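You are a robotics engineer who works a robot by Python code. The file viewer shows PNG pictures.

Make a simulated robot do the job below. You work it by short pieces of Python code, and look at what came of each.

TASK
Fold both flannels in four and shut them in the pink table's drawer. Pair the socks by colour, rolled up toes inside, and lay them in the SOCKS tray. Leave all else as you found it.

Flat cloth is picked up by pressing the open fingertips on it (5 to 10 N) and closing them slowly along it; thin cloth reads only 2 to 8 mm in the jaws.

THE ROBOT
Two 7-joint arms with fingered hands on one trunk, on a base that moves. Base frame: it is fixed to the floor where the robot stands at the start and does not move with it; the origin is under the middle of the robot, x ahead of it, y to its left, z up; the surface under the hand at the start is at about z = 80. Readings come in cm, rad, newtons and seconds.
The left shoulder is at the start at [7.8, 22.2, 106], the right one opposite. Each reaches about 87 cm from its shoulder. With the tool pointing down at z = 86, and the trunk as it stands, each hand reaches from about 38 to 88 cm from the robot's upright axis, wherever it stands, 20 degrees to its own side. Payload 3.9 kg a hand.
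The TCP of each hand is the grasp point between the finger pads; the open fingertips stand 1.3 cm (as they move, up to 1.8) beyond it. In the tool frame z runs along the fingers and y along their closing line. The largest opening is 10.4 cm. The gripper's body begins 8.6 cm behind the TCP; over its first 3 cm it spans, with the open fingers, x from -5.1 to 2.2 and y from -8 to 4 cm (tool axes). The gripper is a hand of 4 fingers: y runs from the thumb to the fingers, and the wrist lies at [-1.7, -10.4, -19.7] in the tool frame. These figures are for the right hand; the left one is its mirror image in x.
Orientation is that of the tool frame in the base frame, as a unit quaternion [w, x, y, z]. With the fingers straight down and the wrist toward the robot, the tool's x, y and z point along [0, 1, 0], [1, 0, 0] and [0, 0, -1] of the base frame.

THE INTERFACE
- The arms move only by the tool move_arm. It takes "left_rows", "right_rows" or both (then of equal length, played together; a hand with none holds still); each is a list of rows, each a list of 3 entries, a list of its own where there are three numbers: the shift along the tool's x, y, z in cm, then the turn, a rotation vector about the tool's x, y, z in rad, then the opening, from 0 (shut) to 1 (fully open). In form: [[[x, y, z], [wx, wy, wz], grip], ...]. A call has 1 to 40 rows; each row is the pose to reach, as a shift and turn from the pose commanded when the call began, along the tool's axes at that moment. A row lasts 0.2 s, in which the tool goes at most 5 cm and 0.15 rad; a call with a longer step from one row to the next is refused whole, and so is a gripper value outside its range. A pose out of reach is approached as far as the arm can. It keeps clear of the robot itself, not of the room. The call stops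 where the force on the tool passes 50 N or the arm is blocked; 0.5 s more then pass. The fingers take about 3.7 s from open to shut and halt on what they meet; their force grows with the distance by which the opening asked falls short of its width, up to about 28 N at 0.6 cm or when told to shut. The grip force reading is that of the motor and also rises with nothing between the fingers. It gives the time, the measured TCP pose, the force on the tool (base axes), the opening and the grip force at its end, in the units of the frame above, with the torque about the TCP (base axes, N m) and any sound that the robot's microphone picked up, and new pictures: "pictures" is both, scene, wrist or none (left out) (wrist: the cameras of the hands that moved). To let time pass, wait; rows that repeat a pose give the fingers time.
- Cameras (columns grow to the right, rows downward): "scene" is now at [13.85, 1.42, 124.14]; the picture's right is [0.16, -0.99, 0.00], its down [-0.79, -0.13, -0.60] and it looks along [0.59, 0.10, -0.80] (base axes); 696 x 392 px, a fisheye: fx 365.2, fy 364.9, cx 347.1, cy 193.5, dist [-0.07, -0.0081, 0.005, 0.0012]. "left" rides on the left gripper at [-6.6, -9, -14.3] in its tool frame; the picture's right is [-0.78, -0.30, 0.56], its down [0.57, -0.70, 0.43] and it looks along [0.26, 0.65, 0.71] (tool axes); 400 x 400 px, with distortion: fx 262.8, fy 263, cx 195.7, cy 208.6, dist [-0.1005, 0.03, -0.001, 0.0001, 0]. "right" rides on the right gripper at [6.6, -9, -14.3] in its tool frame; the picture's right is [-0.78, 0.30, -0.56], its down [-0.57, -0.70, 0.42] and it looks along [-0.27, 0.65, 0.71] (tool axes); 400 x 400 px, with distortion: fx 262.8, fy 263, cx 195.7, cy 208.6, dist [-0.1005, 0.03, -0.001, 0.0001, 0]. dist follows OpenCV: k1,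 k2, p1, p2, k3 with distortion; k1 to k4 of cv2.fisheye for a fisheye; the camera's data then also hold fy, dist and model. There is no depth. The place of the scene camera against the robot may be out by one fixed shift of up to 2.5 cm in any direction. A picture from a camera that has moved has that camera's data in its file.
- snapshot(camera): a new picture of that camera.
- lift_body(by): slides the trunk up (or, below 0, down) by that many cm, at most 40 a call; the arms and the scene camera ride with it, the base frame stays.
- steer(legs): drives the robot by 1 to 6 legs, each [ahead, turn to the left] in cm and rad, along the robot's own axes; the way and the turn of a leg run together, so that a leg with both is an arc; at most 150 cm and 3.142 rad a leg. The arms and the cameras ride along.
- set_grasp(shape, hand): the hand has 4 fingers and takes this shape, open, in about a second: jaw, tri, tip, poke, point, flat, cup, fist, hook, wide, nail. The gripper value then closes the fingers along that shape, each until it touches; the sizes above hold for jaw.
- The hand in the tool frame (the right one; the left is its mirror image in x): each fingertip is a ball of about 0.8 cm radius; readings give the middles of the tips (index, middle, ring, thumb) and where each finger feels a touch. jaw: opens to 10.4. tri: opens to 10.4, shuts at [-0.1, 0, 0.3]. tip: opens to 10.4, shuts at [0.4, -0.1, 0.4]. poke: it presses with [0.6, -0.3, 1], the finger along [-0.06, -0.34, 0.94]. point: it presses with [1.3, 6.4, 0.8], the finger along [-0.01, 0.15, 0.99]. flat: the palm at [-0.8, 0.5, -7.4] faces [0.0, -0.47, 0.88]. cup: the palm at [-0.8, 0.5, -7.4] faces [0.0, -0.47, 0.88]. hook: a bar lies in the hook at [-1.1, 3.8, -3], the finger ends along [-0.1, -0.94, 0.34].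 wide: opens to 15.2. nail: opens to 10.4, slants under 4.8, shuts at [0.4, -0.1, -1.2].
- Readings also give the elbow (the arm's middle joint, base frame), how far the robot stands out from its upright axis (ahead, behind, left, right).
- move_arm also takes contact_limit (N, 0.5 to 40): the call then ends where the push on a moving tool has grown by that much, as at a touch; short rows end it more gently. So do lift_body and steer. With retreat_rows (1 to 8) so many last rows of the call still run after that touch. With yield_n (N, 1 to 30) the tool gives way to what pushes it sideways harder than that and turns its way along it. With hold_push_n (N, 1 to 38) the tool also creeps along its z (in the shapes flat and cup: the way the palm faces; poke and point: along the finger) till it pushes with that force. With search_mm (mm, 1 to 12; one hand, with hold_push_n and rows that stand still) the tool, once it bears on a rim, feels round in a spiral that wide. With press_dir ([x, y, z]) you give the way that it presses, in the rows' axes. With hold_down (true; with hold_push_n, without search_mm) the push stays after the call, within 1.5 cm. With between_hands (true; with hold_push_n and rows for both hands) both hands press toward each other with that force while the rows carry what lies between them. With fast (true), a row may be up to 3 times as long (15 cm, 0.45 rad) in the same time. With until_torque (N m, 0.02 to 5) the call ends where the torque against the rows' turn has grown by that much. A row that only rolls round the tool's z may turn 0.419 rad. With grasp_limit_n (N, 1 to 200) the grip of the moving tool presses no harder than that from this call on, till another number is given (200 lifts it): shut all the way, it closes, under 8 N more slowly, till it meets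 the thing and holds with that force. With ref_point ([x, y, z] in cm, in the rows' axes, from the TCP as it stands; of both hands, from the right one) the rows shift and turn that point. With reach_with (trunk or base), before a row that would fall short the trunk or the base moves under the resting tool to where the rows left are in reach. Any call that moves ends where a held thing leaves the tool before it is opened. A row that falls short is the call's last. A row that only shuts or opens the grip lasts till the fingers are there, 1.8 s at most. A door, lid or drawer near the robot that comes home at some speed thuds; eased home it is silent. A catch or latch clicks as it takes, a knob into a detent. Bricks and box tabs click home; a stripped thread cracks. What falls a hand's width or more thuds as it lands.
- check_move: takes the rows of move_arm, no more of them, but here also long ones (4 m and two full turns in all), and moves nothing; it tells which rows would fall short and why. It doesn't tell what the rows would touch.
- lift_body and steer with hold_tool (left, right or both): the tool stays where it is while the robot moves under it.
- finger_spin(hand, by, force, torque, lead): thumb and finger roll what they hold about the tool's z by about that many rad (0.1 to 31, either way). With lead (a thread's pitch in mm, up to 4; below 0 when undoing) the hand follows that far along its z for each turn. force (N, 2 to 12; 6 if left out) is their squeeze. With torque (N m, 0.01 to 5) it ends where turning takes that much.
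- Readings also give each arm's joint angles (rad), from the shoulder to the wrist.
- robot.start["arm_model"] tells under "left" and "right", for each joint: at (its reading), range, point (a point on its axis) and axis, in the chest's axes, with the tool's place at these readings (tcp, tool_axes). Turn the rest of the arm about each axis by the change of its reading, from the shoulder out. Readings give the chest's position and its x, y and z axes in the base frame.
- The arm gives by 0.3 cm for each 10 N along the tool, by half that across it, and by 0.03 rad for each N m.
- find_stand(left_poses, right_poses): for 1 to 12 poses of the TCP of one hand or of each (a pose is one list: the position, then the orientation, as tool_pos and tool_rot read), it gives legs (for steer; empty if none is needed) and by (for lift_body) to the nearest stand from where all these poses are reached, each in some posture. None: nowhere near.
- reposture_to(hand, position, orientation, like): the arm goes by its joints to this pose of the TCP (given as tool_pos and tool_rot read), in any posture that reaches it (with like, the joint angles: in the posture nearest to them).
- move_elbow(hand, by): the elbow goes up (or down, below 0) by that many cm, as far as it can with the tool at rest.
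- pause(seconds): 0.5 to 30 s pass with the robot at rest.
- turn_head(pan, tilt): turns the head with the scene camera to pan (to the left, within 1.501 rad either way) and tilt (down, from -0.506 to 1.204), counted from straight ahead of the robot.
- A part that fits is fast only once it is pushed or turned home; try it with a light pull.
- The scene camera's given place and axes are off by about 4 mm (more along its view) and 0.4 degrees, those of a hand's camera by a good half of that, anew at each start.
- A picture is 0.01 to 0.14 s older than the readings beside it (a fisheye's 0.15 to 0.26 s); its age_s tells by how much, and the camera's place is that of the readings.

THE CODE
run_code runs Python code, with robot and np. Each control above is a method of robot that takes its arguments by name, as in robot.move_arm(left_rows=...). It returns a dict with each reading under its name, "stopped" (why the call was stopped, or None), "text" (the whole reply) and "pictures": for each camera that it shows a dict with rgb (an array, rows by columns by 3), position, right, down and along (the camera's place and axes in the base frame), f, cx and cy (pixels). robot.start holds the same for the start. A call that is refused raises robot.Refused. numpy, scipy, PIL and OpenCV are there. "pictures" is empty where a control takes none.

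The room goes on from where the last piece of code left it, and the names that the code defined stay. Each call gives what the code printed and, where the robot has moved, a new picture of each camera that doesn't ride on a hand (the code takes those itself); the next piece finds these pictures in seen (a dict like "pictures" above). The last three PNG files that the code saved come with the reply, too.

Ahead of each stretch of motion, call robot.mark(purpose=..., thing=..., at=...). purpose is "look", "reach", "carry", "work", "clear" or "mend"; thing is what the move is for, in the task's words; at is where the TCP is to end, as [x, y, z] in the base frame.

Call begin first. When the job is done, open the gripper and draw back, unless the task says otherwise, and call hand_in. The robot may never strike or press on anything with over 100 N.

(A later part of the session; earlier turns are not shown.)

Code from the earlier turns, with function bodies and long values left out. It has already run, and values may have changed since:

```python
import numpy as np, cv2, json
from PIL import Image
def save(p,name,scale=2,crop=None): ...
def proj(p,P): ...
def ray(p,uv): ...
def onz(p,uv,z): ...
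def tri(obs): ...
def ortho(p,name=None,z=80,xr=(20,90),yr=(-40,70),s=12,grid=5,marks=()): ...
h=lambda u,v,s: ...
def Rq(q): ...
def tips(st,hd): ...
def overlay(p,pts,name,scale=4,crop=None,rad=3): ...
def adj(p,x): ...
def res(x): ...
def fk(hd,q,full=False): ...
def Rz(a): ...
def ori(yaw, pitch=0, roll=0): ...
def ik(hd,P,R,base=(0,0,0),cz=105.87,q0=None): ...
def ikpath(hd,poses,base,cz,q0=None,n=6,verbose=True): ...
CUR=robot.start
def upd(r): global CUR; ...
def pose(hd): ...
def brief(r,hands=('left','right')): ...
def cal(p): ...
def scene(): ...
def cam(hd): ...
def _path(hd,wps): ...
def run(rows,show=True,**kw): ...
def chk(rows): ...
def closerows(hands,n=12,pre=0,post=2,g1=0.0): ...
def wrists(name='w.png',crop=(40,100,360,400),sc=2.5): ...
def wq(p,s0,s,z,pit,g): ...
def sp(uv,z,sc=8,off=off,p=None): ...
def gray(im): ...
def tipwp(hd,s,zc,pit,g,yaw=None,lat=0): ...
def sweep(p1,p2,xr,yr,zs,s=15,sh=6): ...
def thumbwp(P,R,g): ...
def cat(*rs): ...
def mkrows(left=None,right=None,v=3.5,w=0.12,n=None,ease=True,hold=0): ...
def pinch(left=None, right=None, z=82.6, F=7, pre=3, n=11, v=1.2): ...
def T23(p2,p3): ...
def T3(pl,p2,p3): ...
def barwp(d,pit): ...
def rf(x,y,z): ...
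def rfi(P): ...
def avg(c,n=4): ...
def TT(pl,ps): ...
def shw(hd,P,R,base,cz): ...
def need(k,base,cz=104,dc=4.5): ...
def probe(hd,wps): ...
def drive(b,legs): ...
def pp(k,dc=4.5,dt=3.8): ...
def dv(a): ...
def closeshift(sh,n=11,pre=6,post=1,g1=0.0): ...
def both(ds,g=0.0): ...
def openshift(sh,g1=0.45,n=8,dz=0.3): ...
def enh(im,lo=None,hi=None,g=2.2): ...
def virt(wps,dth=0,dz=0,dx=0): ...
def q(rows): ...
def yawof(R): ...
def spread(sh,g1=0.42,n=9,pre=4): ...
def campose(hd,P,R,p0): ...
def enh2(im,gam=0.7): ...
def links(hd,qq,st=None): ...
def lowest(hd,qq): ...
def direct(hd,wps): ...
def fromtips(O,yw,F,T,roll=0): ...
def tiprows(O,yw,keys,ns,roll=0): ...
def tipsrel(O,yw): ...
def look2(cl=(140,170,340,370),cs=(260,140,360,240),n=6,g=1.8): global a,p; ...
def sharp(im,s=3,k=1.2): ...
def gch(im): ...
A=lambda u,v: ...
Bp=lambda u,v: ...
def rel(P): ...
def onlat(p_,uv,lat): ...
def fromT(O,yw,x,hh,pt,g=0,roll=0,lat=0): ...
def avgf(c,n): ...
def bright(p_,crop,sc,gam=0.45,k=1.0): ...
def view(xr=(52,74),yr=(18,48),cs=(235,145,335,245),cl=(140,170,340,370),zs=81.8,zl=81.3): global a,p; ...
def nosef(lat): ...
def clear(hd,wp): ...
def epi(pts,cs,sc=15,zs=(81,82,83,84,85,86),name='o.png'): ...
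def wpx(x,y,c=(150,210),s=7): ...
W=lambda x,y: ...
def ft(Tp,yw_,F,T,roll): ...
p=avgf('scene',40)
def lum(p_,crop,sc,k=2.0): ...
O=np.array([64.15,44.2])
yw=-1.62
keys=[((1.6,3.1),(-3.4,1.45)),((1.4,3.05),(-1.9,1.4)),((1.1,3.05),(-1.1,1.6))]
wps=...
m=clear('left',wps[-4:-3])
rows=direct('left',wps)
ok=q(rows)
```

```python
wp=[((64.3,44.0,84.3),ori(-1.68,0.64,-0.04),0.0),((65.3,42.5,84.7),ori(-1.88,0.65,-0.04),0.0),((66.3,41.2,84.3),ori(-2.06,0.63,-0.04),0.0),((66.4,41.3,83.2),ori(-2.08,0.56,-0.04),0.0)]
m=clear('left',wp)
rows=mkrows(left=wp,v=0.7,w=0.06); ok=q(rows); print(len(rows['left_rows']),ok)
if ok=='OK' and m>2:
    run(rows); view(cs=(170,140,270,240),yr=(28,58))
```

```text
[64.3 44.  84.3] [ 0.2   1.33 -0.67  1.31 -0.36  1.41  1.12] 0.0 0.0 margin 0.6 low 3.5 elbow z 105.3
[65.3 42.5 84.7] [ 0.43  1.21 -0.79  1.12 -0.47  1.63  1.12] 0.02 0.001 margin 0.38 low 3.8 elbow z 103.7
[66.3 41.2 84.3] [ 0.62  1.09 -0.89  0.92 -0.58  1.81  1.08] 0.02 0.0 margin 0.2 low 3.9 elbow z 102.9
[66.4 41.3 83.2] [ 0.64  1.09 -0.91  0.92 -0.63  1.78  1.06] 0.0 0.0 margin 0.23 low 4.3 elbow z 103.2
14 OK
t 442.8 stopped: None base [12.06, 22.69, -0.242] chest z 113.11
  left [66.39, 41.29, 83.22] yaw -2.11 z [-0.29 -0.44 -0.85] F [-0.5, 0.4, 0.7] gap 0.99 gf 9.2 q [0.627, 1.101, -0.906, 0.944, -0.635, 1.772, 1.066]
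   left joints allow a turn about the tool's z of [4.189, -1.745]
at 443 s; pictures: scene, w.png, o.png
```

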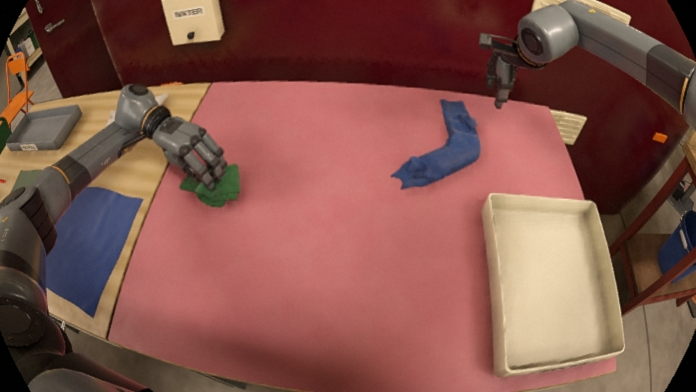

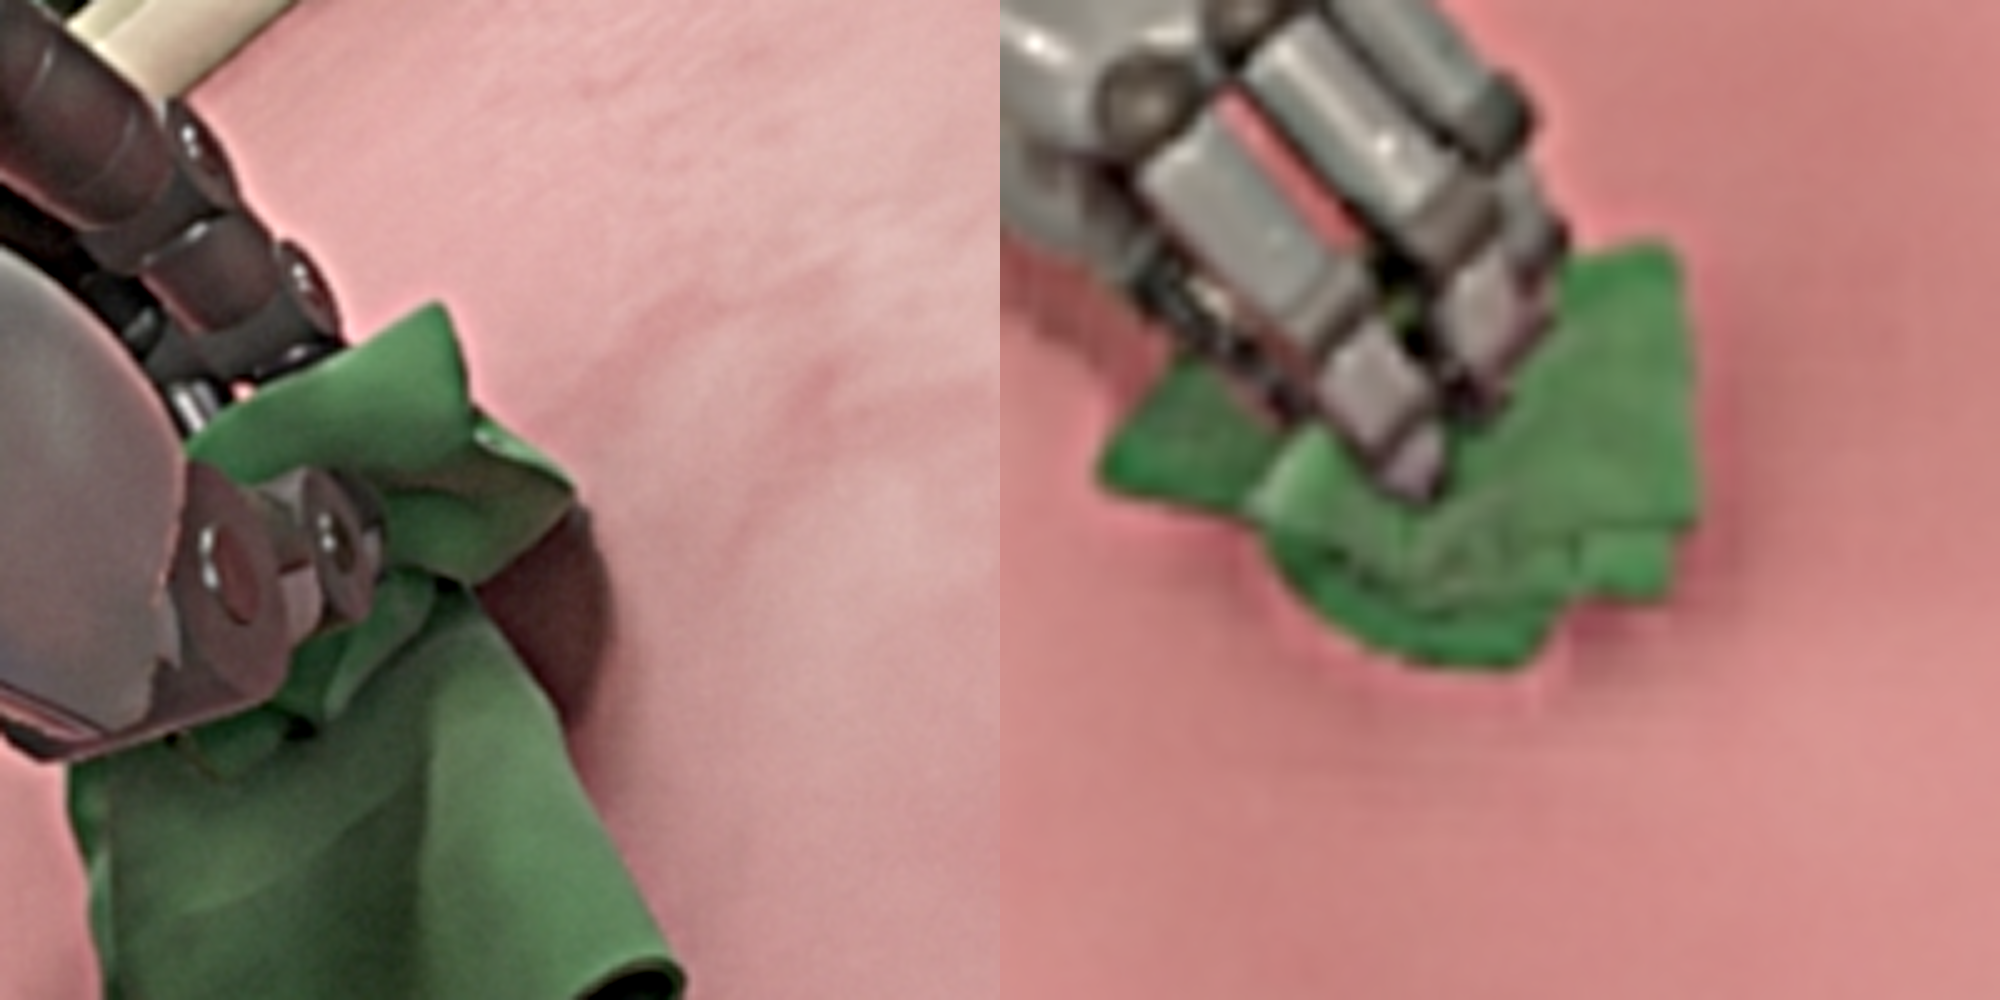

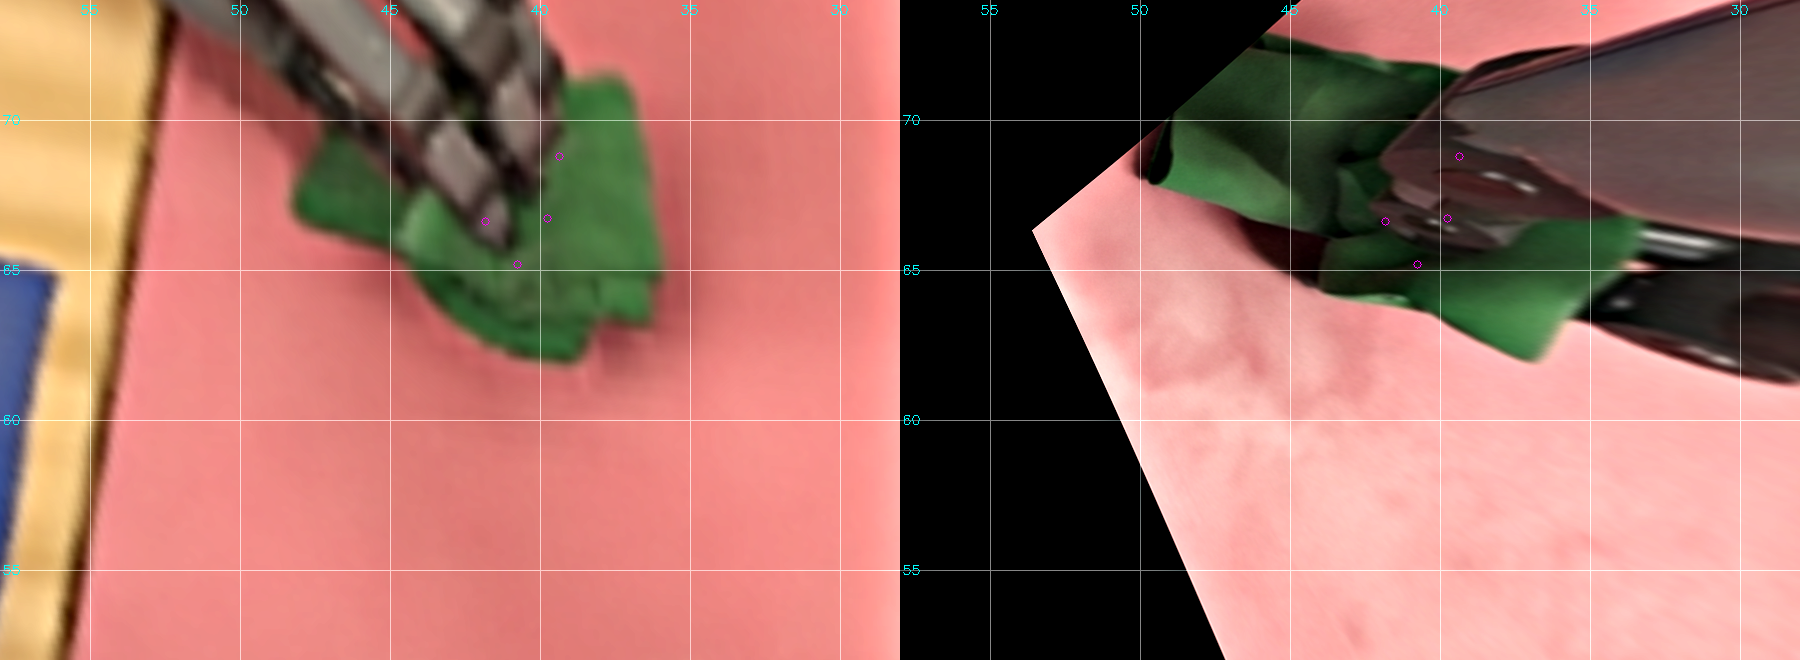

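```python
brief(CUR); print(tips(CUR,'left').round(2))
a=avgf('left',16); p=avgf('scene',24)
Image.fromarray(np.hstack([bright(a,(140,215,290,375),6,0.45,1.2),cv2.resize(bright(p,(176,152,246,216),15,0.6,1.5),(1050,960))])).save('w.png')
```

```text
t 442.8 stopped: None base [12.06, 22.69, -0.242] chest z 113.11
  left [66.39, 41.29, 83.22] yaw -2.11 z [-0.29 -0.44 -0.85] F [-0.5, 0.4, 0.7] gap 0.99 gf 9.2 q [0.627, 1.101, -0.906, 0.944, -0.635, 1.772, 1.066]
  right [76.99, -11.96, 91.98] yaw -0.25 z [-0.   -0.01 -1.  ] F [0.0, 0.1, 0.1] gap 4.26 gf 0.1 q [1.63, 1.005, -1.723, 1.232, -1.634, 0.791, -2.45]
   left joints allow a turn about the tool's z of [4.189, -1.745]
[[65.2  40.77 83.47]
 [66.73 39.76 83.44]
 [68.81 39.36 83.36]
 [66.64 41.82 82.74]]
at 443 s; pictures: w.png
```

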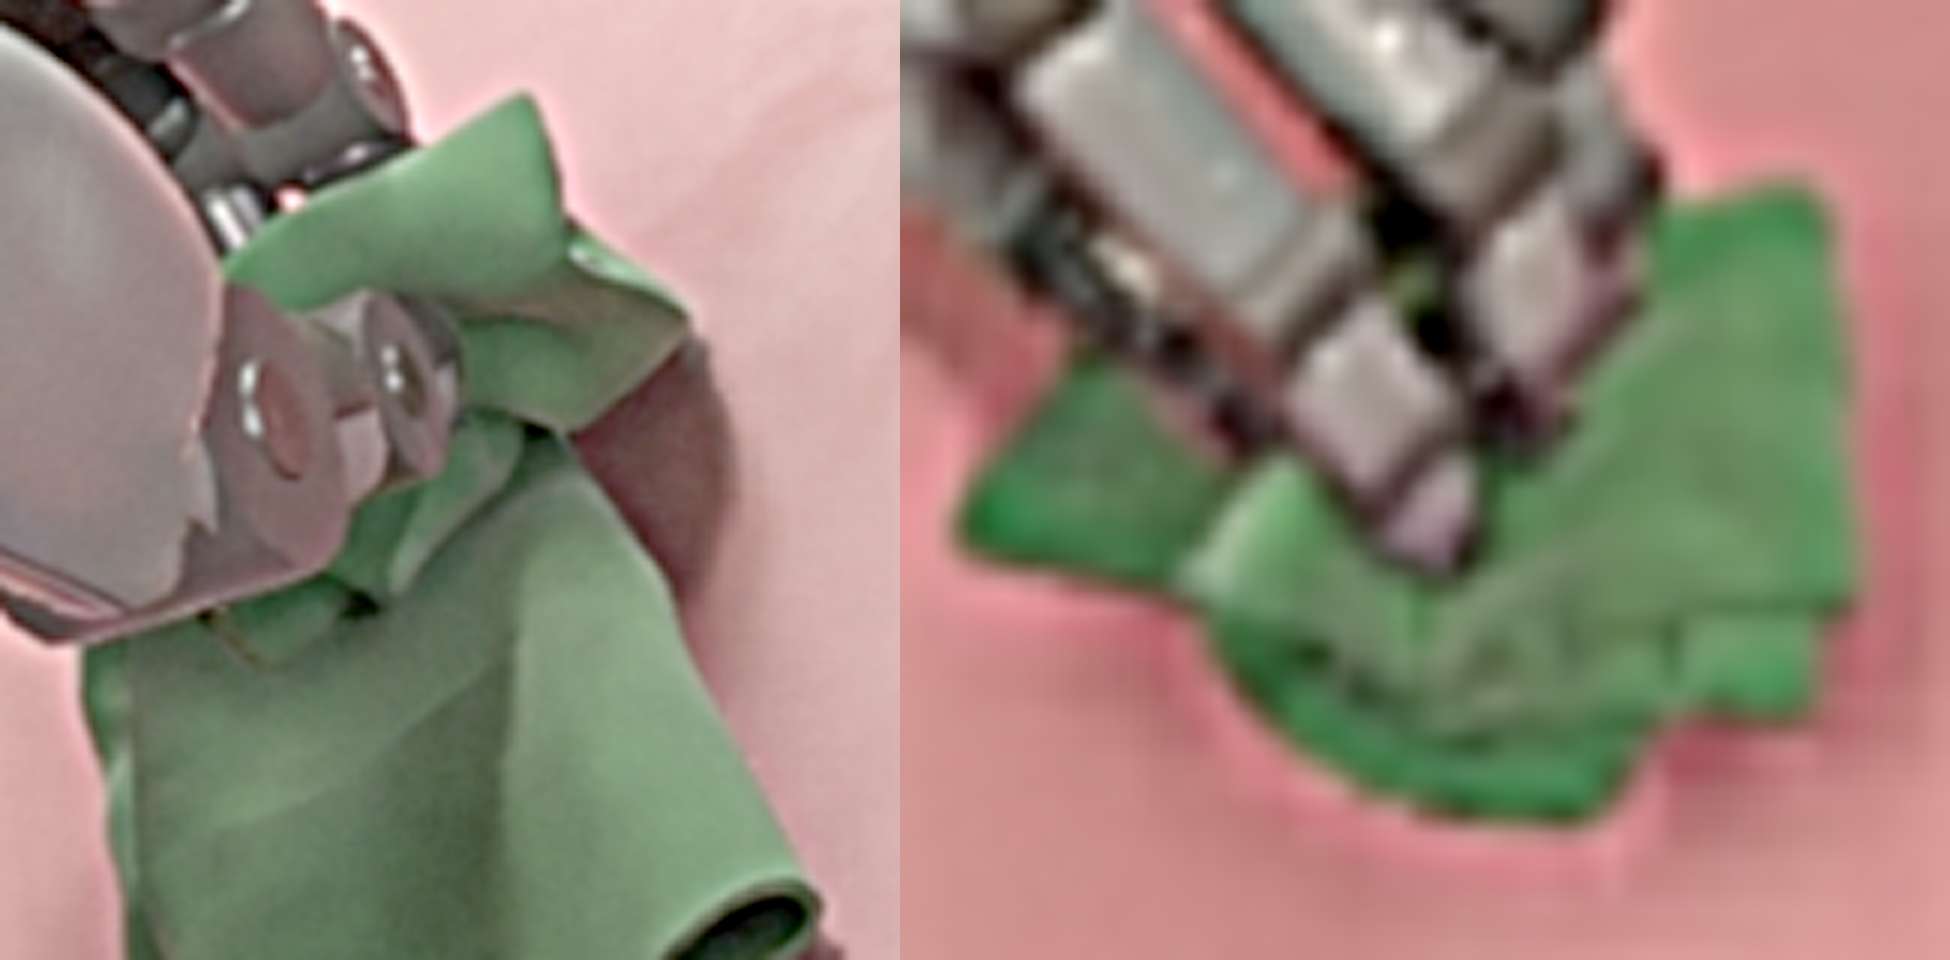

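```python
wp=[((66.4,40.7,85.4),ori(-2.08,0.6,-0.04),0.0),((66.5,39.2,87.4),ori(-2.08,0.62,-0.04),0.0),((66.8,36.2,87.0),ori(-2.08,0.62,-0.04),0.0),((67.1,33.6,84.8),ori(-2.08,0.6,-0.04),0.0),((67.2,32.4,83.2),ori(-2.08,0.55,-0.04),0.0)]
m=clear('left',wp)
rows=mkrows(left=wp,v=1.0,w=0.06); ok=q(rows); print(len(rows['left_rows']),ok)
if ok=='OK' and m>2:
    robot.mark(purpose='mend',thing='green socks',at=[67.2,32.4,83.2])
    run(rows); view(cs=(205,130,305,230),xr=(55,77),yr=(20,50))
```

```text
[66.4 40.7 85.4] [ 0.64  1.1  -0.89  0.96 -0.6   1.8   1.11] 0.0 0.0 margin 0.21 low 5.5 elbow z 103.6
[66.5 39.2 87.4] [ 0.65  1.11 -0.87  1.01 -0.57  1.78  1.16] 0.0 0.0 margin 0.23 low 7.0 elbow z 104.0
[66.8 36.2 87. ] [ 0.67  1.07 -0.88  1.02 -0.59  1.73  1.19] 0.0 0.0 margin 0.28 low 6.5 elbow z 103.4
[67.1 33.6 84.8] [ 0.69  1.   -0.91  0.99 -0.62  1.68  1.18] 0.0 0.0 margin 0.33 low 4.8 elbow z 102.4
[67.2 32.4 83.2] [ 0.7   0.98 -0.93  1.   -0.66  1.63  1.19] 0.0 0.0 margin 0.38 low 4.2 elbow z 102.1
18 OK
t 447.1 stopped: None base [12.06, 22.69, -0.242] chest z 113.11
  left [67.19, 32.46, 83.23] yaw -2.10 z [-0.29 -0.43 -0.85] F [-0.4, 0.1, 1.2] gap 0.99 gf 9.2 q [0.7, 0.99, -0.93, 1.009, -0.661, 1.621, 1.194]
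   left joints allow a turn about the tool's z of [4.538, -1.571]
at 448 s; pictures: scene, w.png, o.png
```

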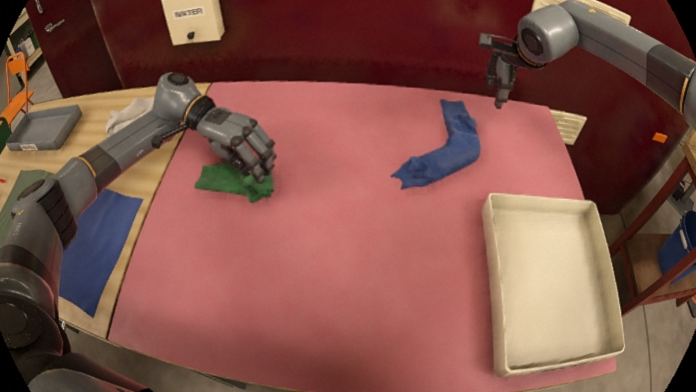

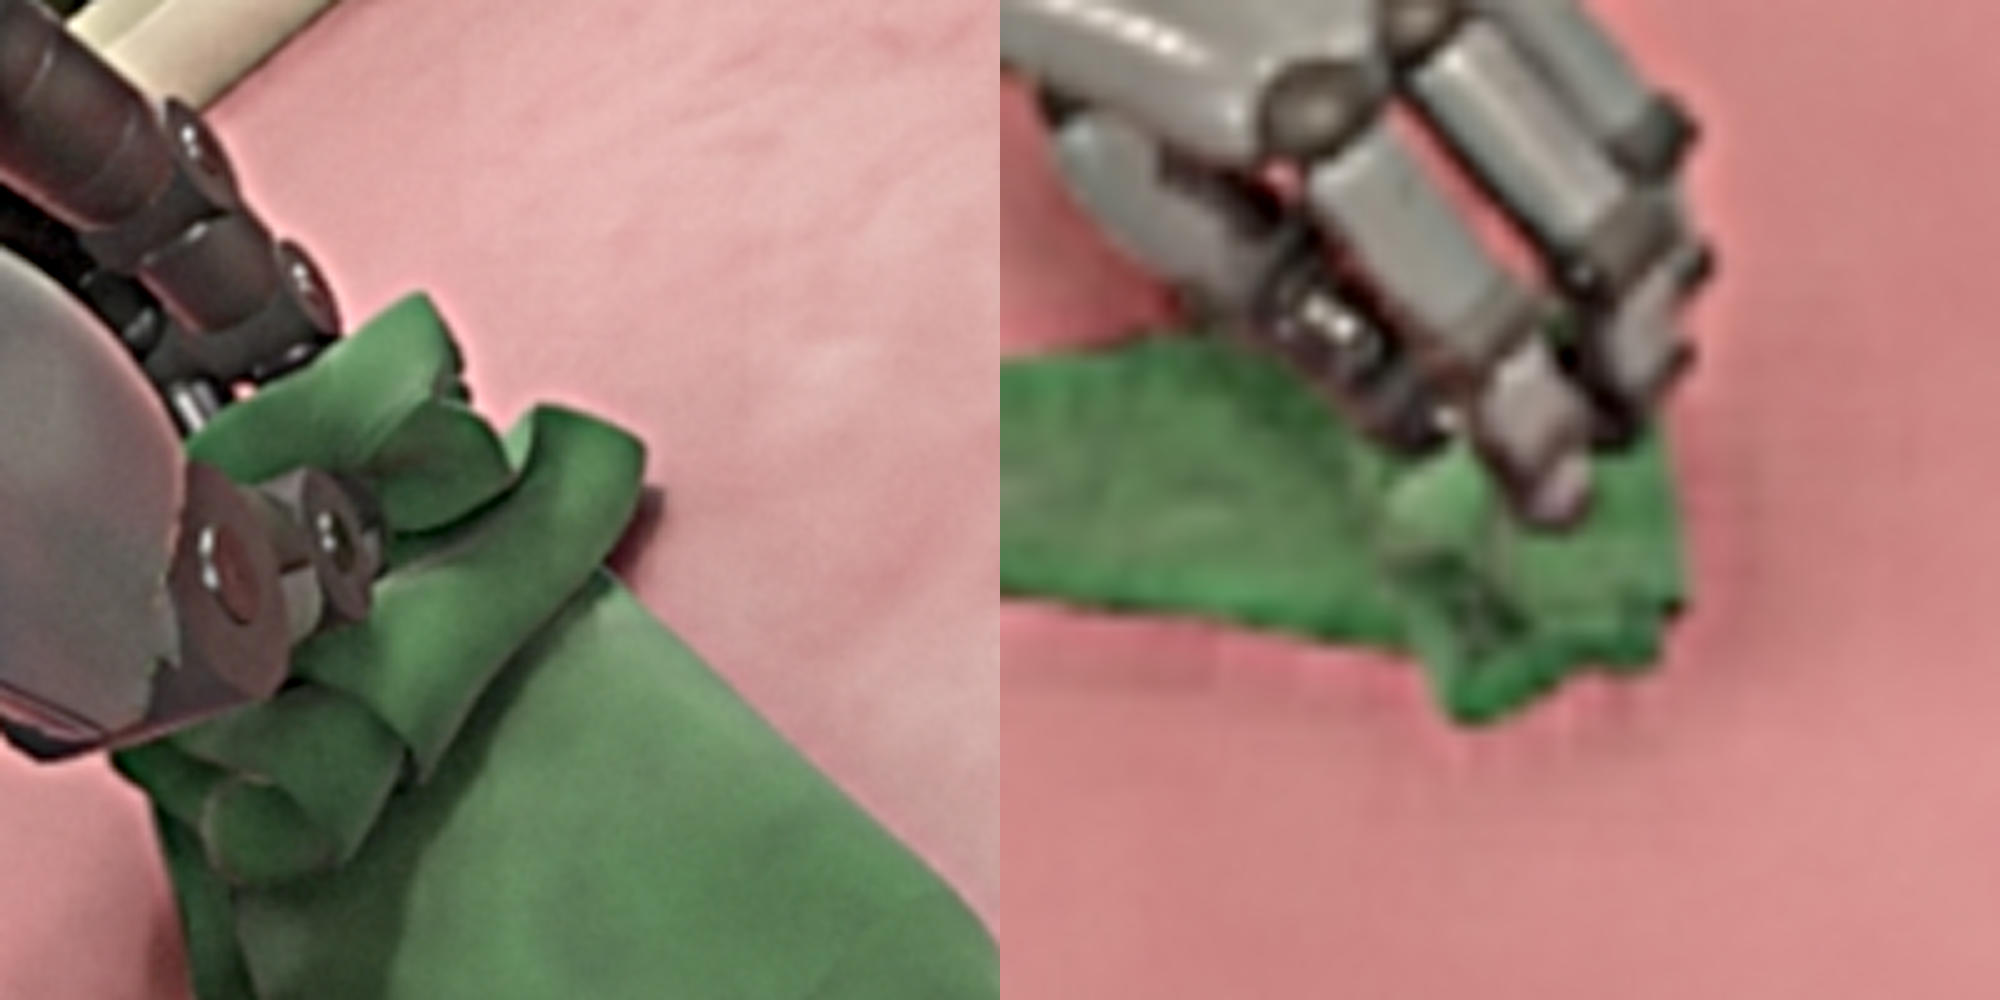

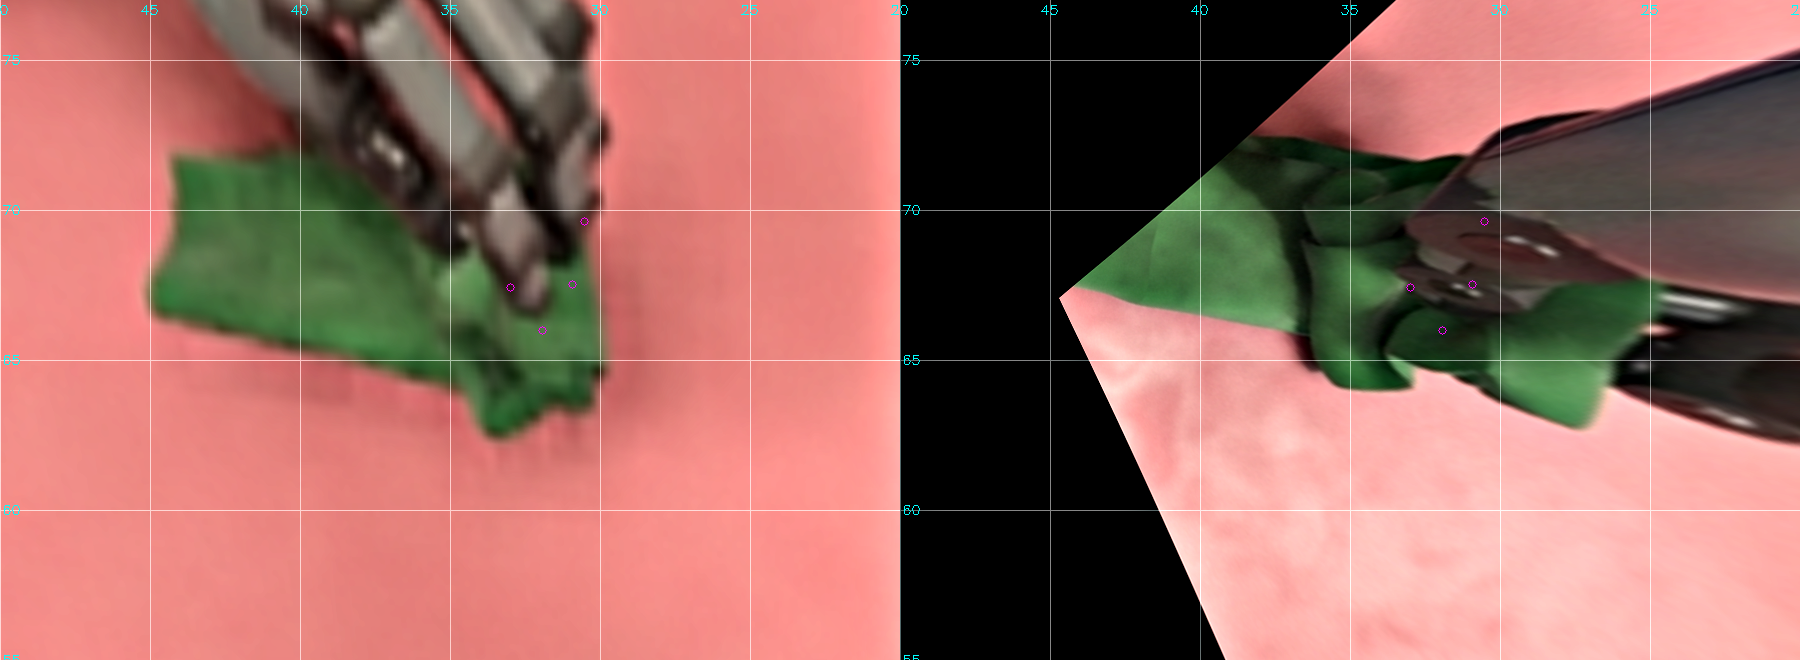

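```python
wp=[((67.6,33.0,85.3),ori(-2.05,0.64,-0.04),0.0),((68.1,33.6,87.0),ori(-2.03,0.74,-0.04),0.0)]
m=clear('left',wp)
rows=mkrows(left=wp,v=0.8,w=0.06); ok=q(rows); print(len(rows['left_rows']),ok)
if ok=='OK' and m>2:
    robot.mark(purpose='mend',thing='green socks',at=[68.5,37.0,83.1])
    run(rows); view(cs=(195,125,295,225),xr=(55,77),yr=(20,50))
```

```text
[67.6 33.  85.3] [ 0.69  0.99 -0.9   0.98 -0.59  1.67  1.19] 0.0 0.0 margin 0.34 low 4.4 elbow z 102.0
[68.1 33.6 87. ] [ 0.68  0.97 -0.87  0.92 -0.51  1.73  1.19] 0.0 0.0 margin 0.28 low 4.0 elbow z 101.6
8 OK
t 449.8 stopped: None base [12.06, 22.69, -0.242] chest z 113.11
  left [68.16, 33.6, 86.98] yaw -2.05 z [-0.33 -0.59 -0.74] F [-0.5, 0.3, -0.2] gap 0.99 gf 8.7 q [0.675, 0.974, -0.867, 0.939, -0.513, 1.719, 1.199]
   left joints allow a turn about the tool's z of [0.524, -1.745]
at 450 s; pictures: scene, w.png, o.png
```

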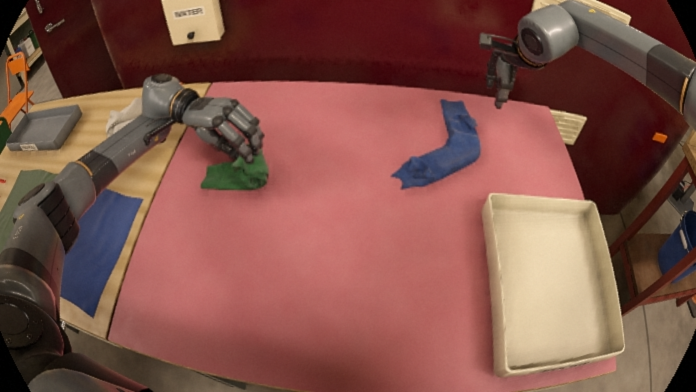

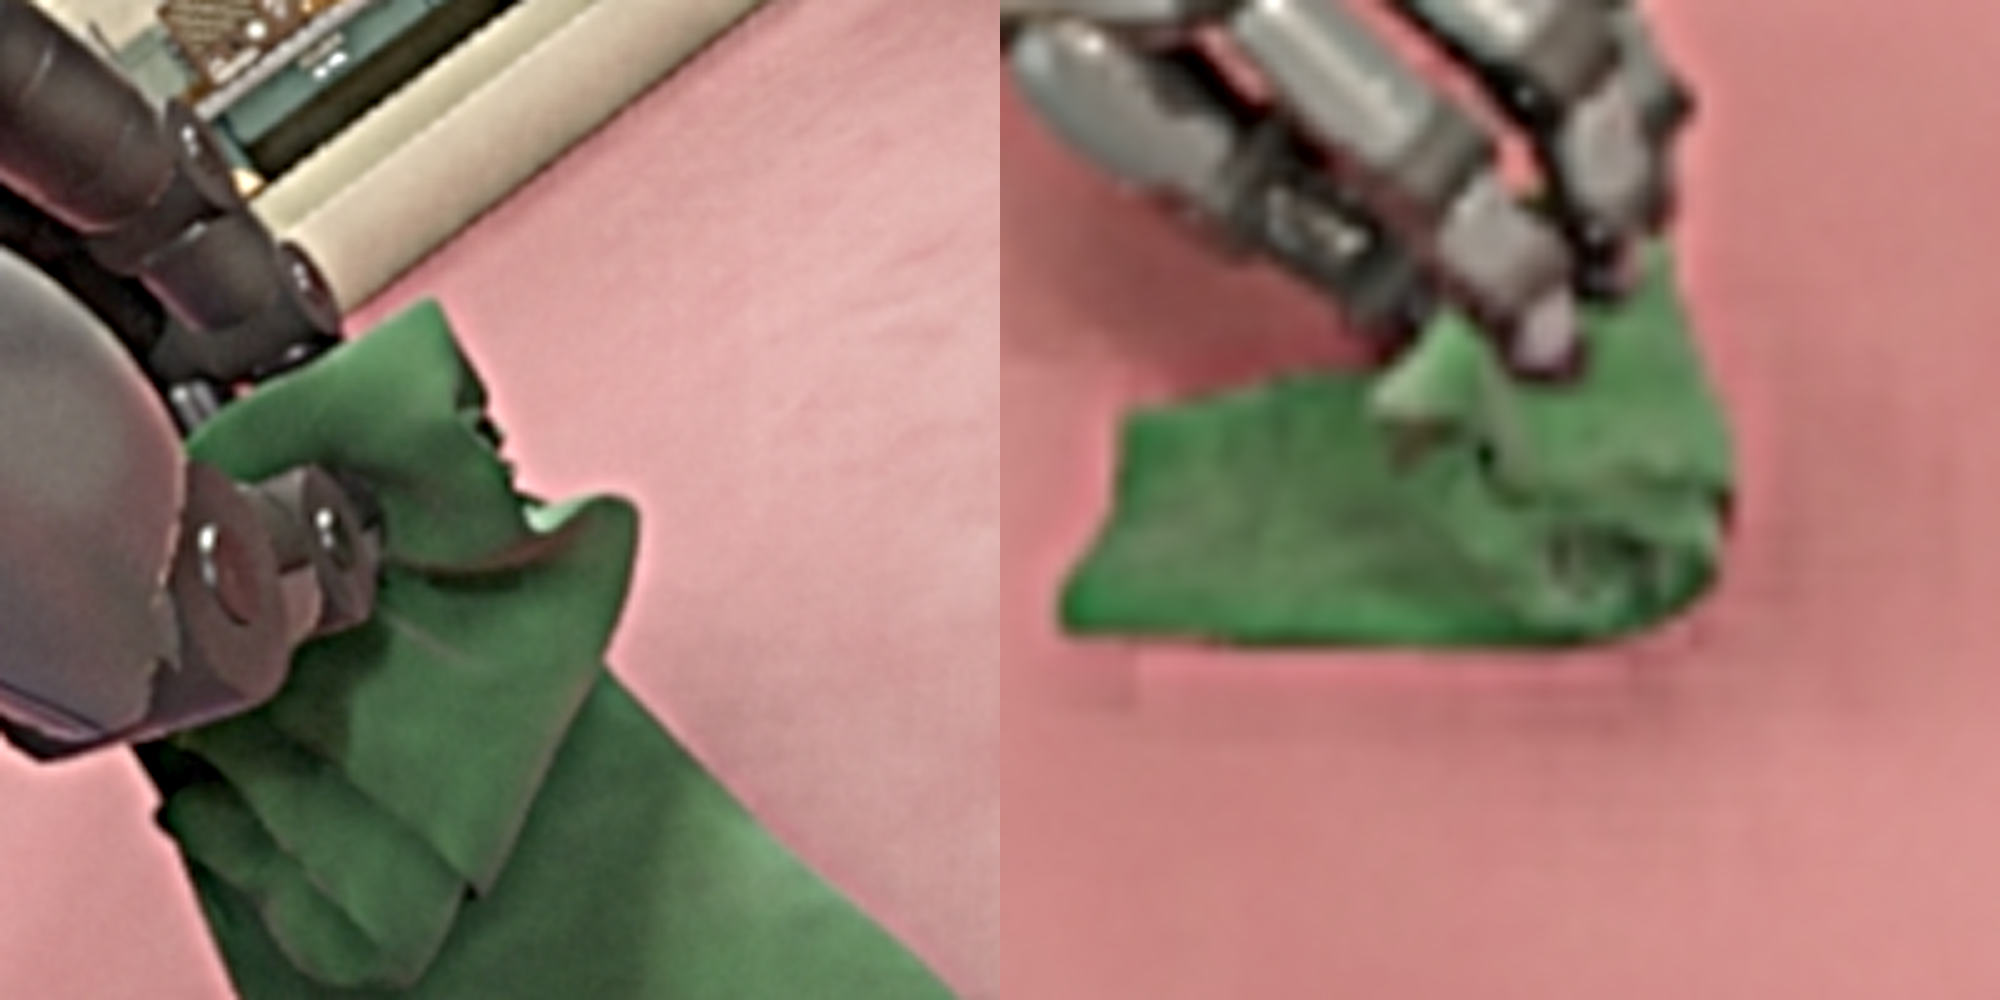

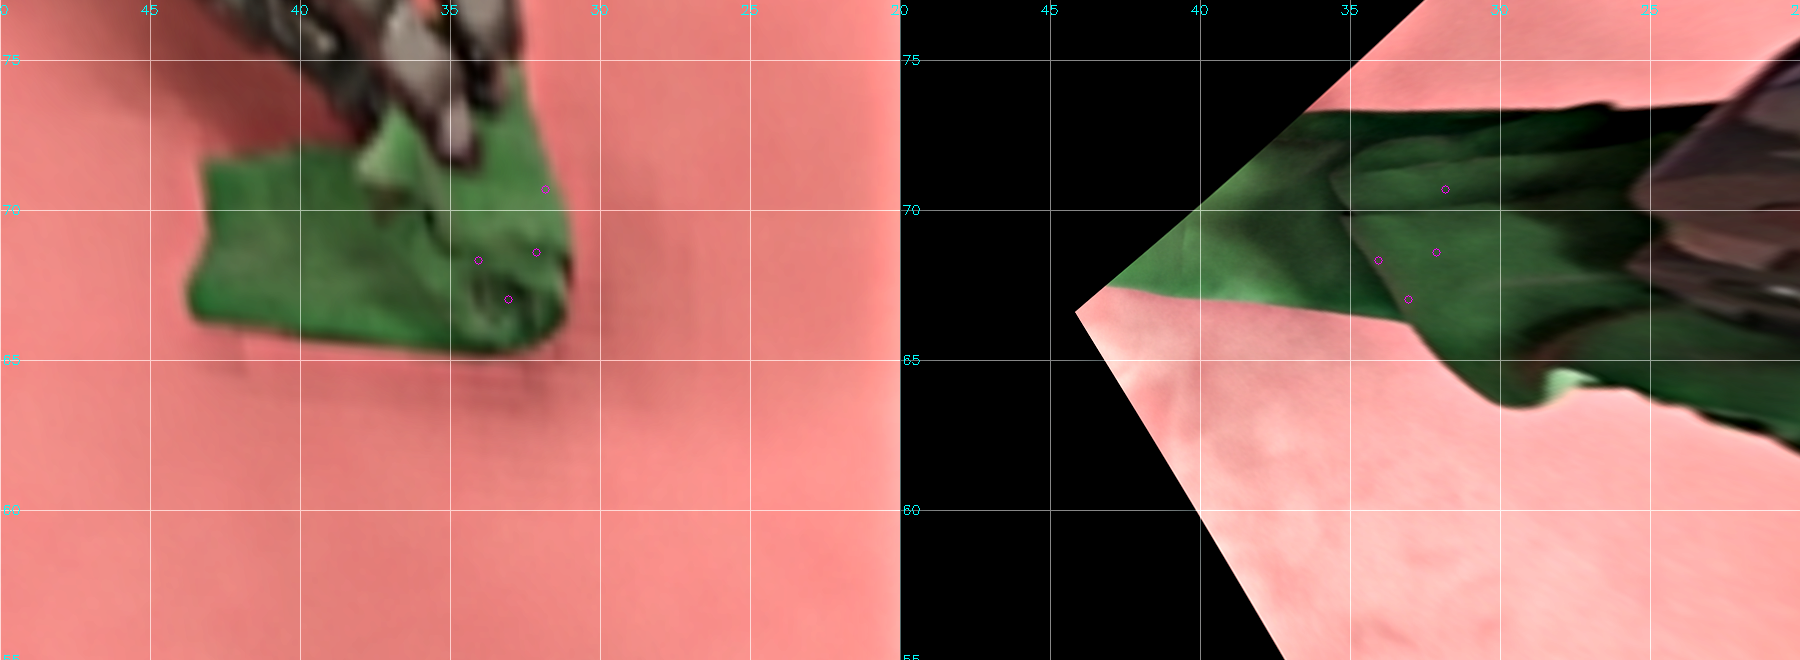

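```python
wp=[((68.3,33.3,86.7),ori(-1.72,0.76,-0.02),0.0),((68.3,34.3,85.3),ori(-1.68,0.70,-0.02),0.0),((68.5,36.4,84.6),ori(-1.76,0.67,-0.03),0.0),((68.8,38.1,83.7),ori(-1.88,0.62,-0.04),0.0),((68.9,38.4,83.1),ori(-1.92,0.58,-0.04),0.0)]
m=clear('left',wp)
rows=mkrows(left=wp,v=0.8,w=0.07); ok=q(rows); print(len(rows['left_rows']),ok)
if ok=='OK' and m>2:
    run(rows); view(cs=(185,130,285,230),xr=(55,77),yr=(22,52))
```

```text
[68.3 33.3 86.7] [ 0.41  1.1  -0.7   1.26 -0.42  1.34  1.24] 0.0 0.0 margin 0.67 low 3.2 elbow z 101.1
[68.3 34.3 85.3] [ 0.38  1.14 -0.7   1.28 -0.44  1.29  1.25] 0.0 0.0 margin 0.72 low 3.1 elbow z 101.5
[68.5 36.4 84.6] [ 0.46  1.12 -0.75  1.15 -0.47  1.43  1.22] 0.01 0.0 margin 0.58 low 3.1 elbow z 101.8
[68.8 38.1 83.7] [ 0.58  1.07 -0.84  0.98 -0.54  1.6   1.17] 0.02 0.0 margin 0.41 low 3.3 elbow z 102.1
[68.9 38.4 83.1] [ 0.61  1.06 -0.87  0.94 -0.58  1.63  1.15] 0.0 0.0 margin 0.38 low 3.6 elbow z 102.3
28 OK
t 455.9 stopped: None base [12.06, 22.69, -0.242] chest z 113.11
  left [68.83, 38.33, 83.08] yaw -1.94 z [-0.22 -0.51 -0.83] F [-0.6, 0.3, 0.8] gap 0.99 gf 8.7 q [0.599, 1.066, -0.86, 0.962, -0.576, 1.62, 1.152]
   left joints allow a turn about the tool's z of [4.189, -1.745]
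at 456 s; pictures: scene, w.png, o.png
```

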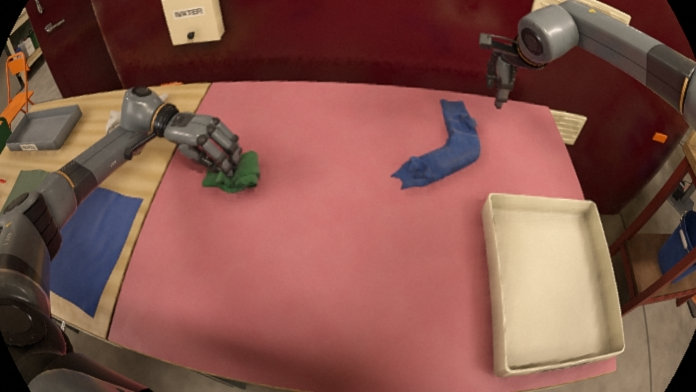

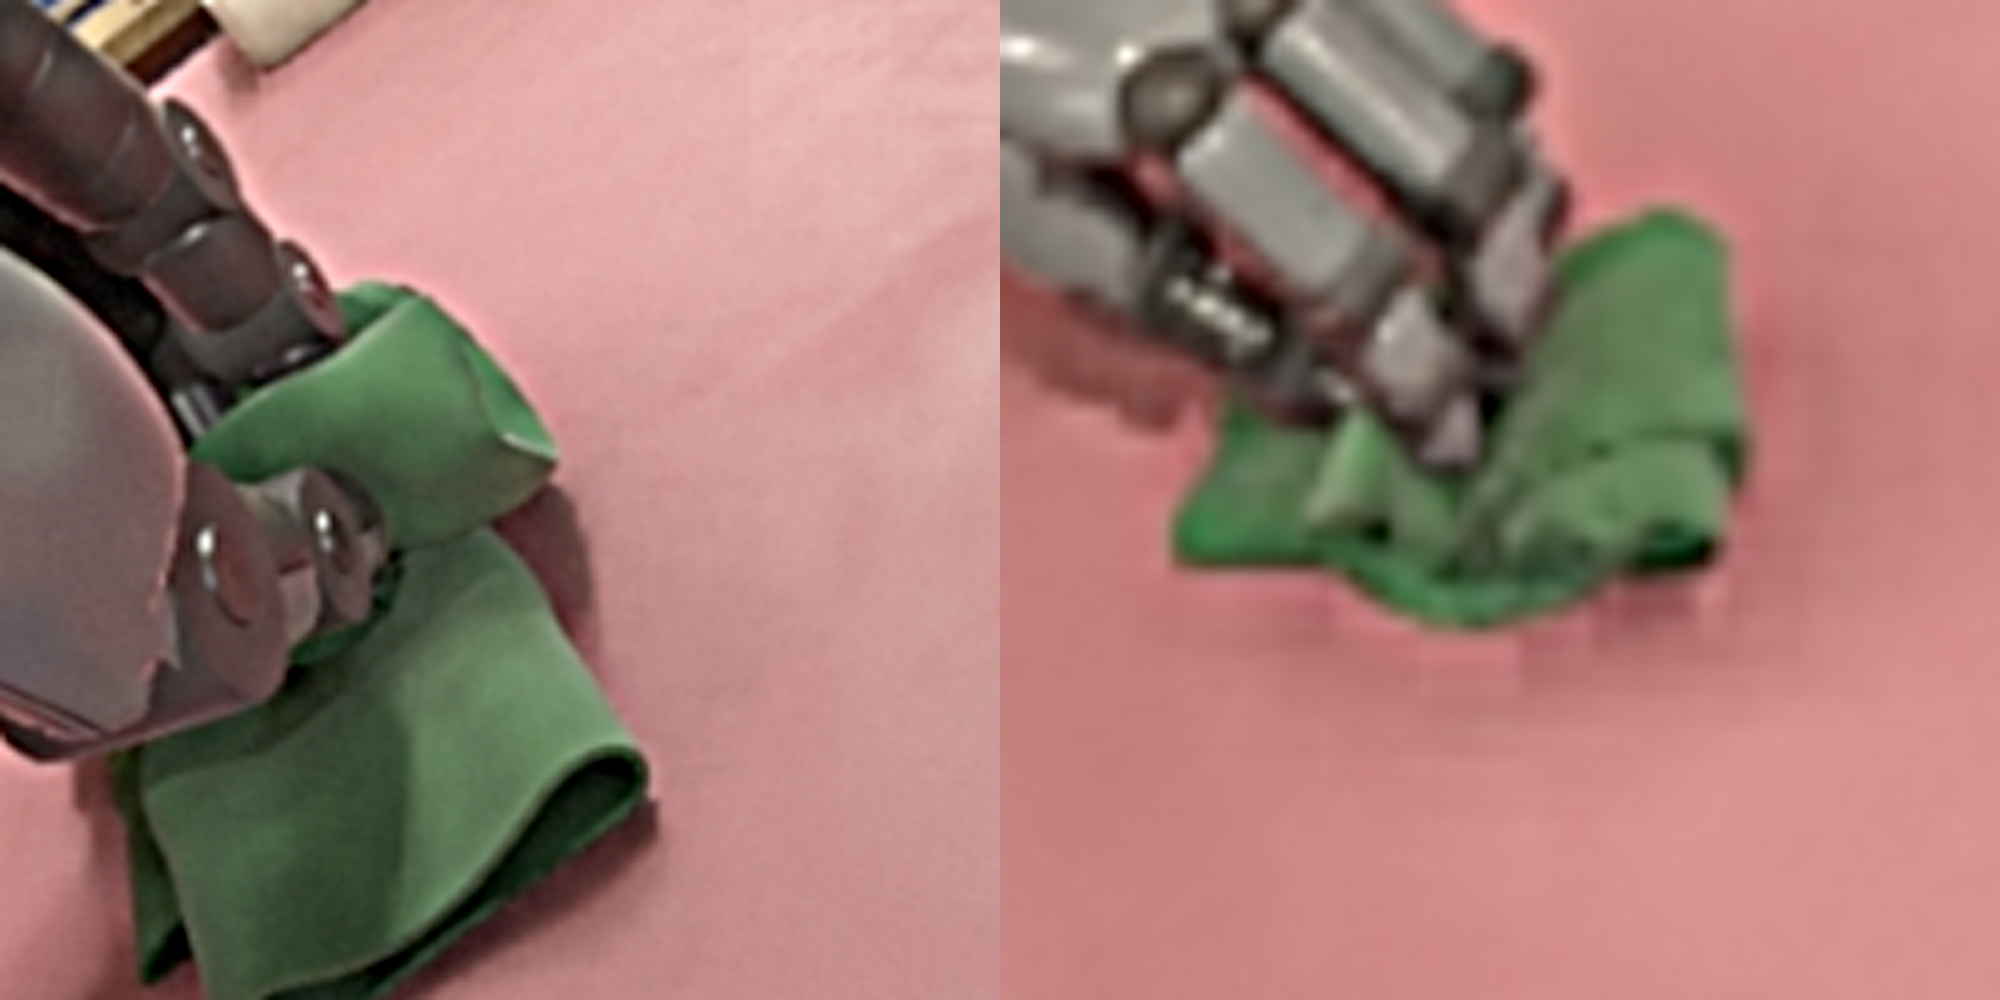

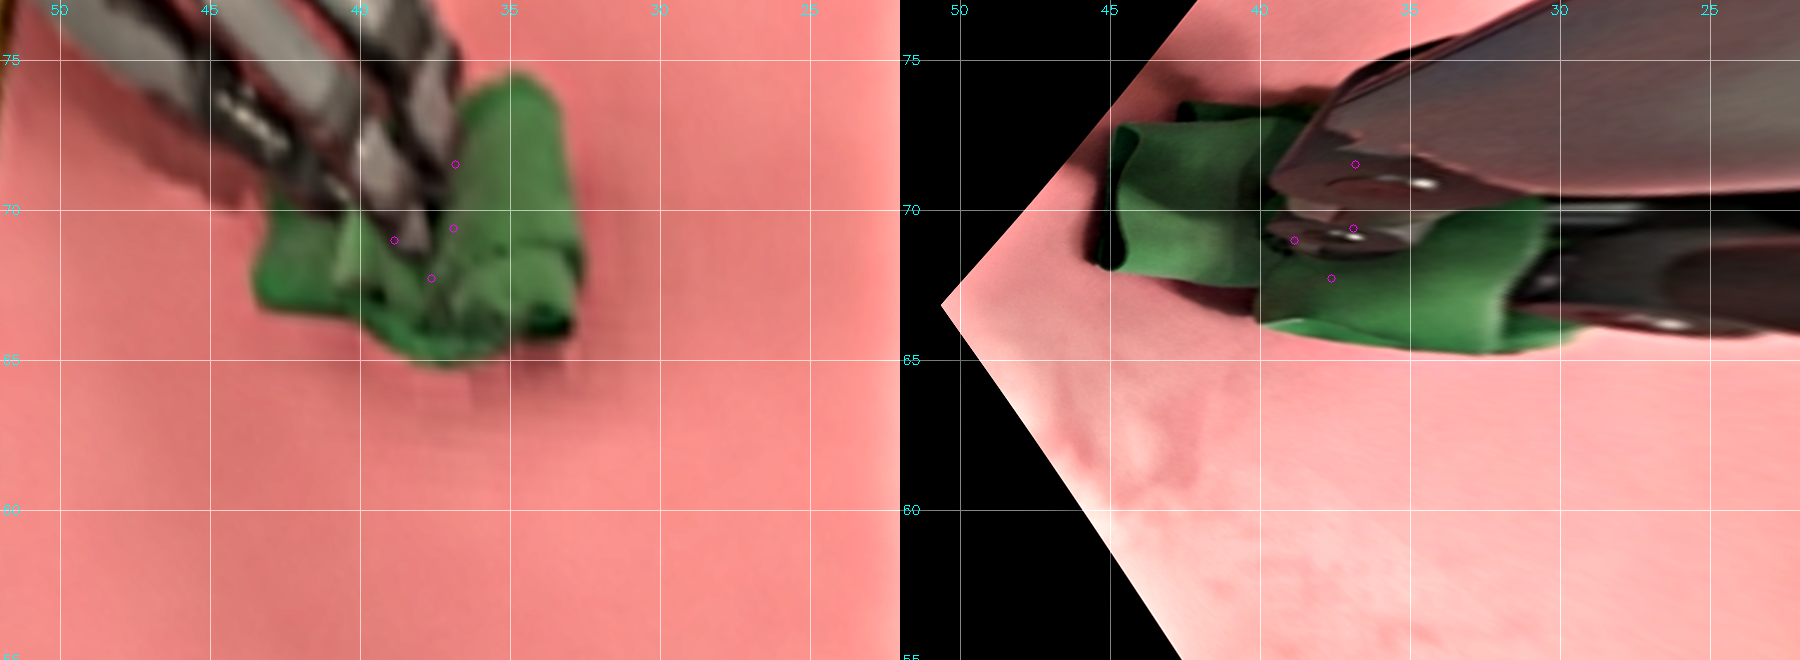

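```python
O=np.array([68.85,38.35]); yw=-1.92
print(tipsrel(O,yw))
keys=[((0.95,3.0),(-0.5,2.0)),((0.9,3.1),(-2.3,1.9)),((0.4,3.0),(-4.3,1.9)),((0.3,3.2),(-5.2,2.6))]
wps=tiprows(O,yw,keys,[4,4,2],-0.04)
wps+=[fromtips(O,-1.89,(0.4,4.2),(-5.2,3.8),-0.04),fromtips(O,-1.85,(0.9,5.2),(-4.8,5.0),-0.05),fromtips(O,-1.8,(2.0,5.9),(-3.9,5.9),-0.06),fromtips(O,-1.74,(3.4,6.1),(-2.6,6.3),-0.07),fromtips(O,-1.69,(4.6,6.1),(-1.5,6.5),-0.08)]
rows=direct('left',wps); ok=q(rows); print(ok)
if ok=='OK':
    robot.mark(purpose='reach',thing='green socks',at=[69,35,82.3])
    run(rows); view(cs=(185,130,285,230),xr=(57,79),yr=(22,52)); print(tipsrel(O,yw))
```

```text
[[1.06, -0.8, 3.15], [1.18, 1.03, 3.14], [0.51, 3.04, 3.05], [-0.54, -0.05, 2.38]]
OK
t 459.4 stopped: None base [12.06, 22.69, -0.242] chest z 113.11
  left [68.74, 36.76, 86.84] yaw -1.68 z [-0.07  0.08 -0.99] F [-0.3, -0.2, 0.2] gap 4.26 gf 0.1 q [0.796, 1.351, -0.956, 1.471, -1.04, 1.239, 1.841]
   left joints allow a turn about the tool's z of [5.236, -0.873]
[[4.63, 0.19, 6.14], [4.11, 2.11, 5.9], [3.67, 4.23, 6.08], [-1.51, -0.29, 6.54]]
at 460 s; pictures: scene, w.png, o.png
```

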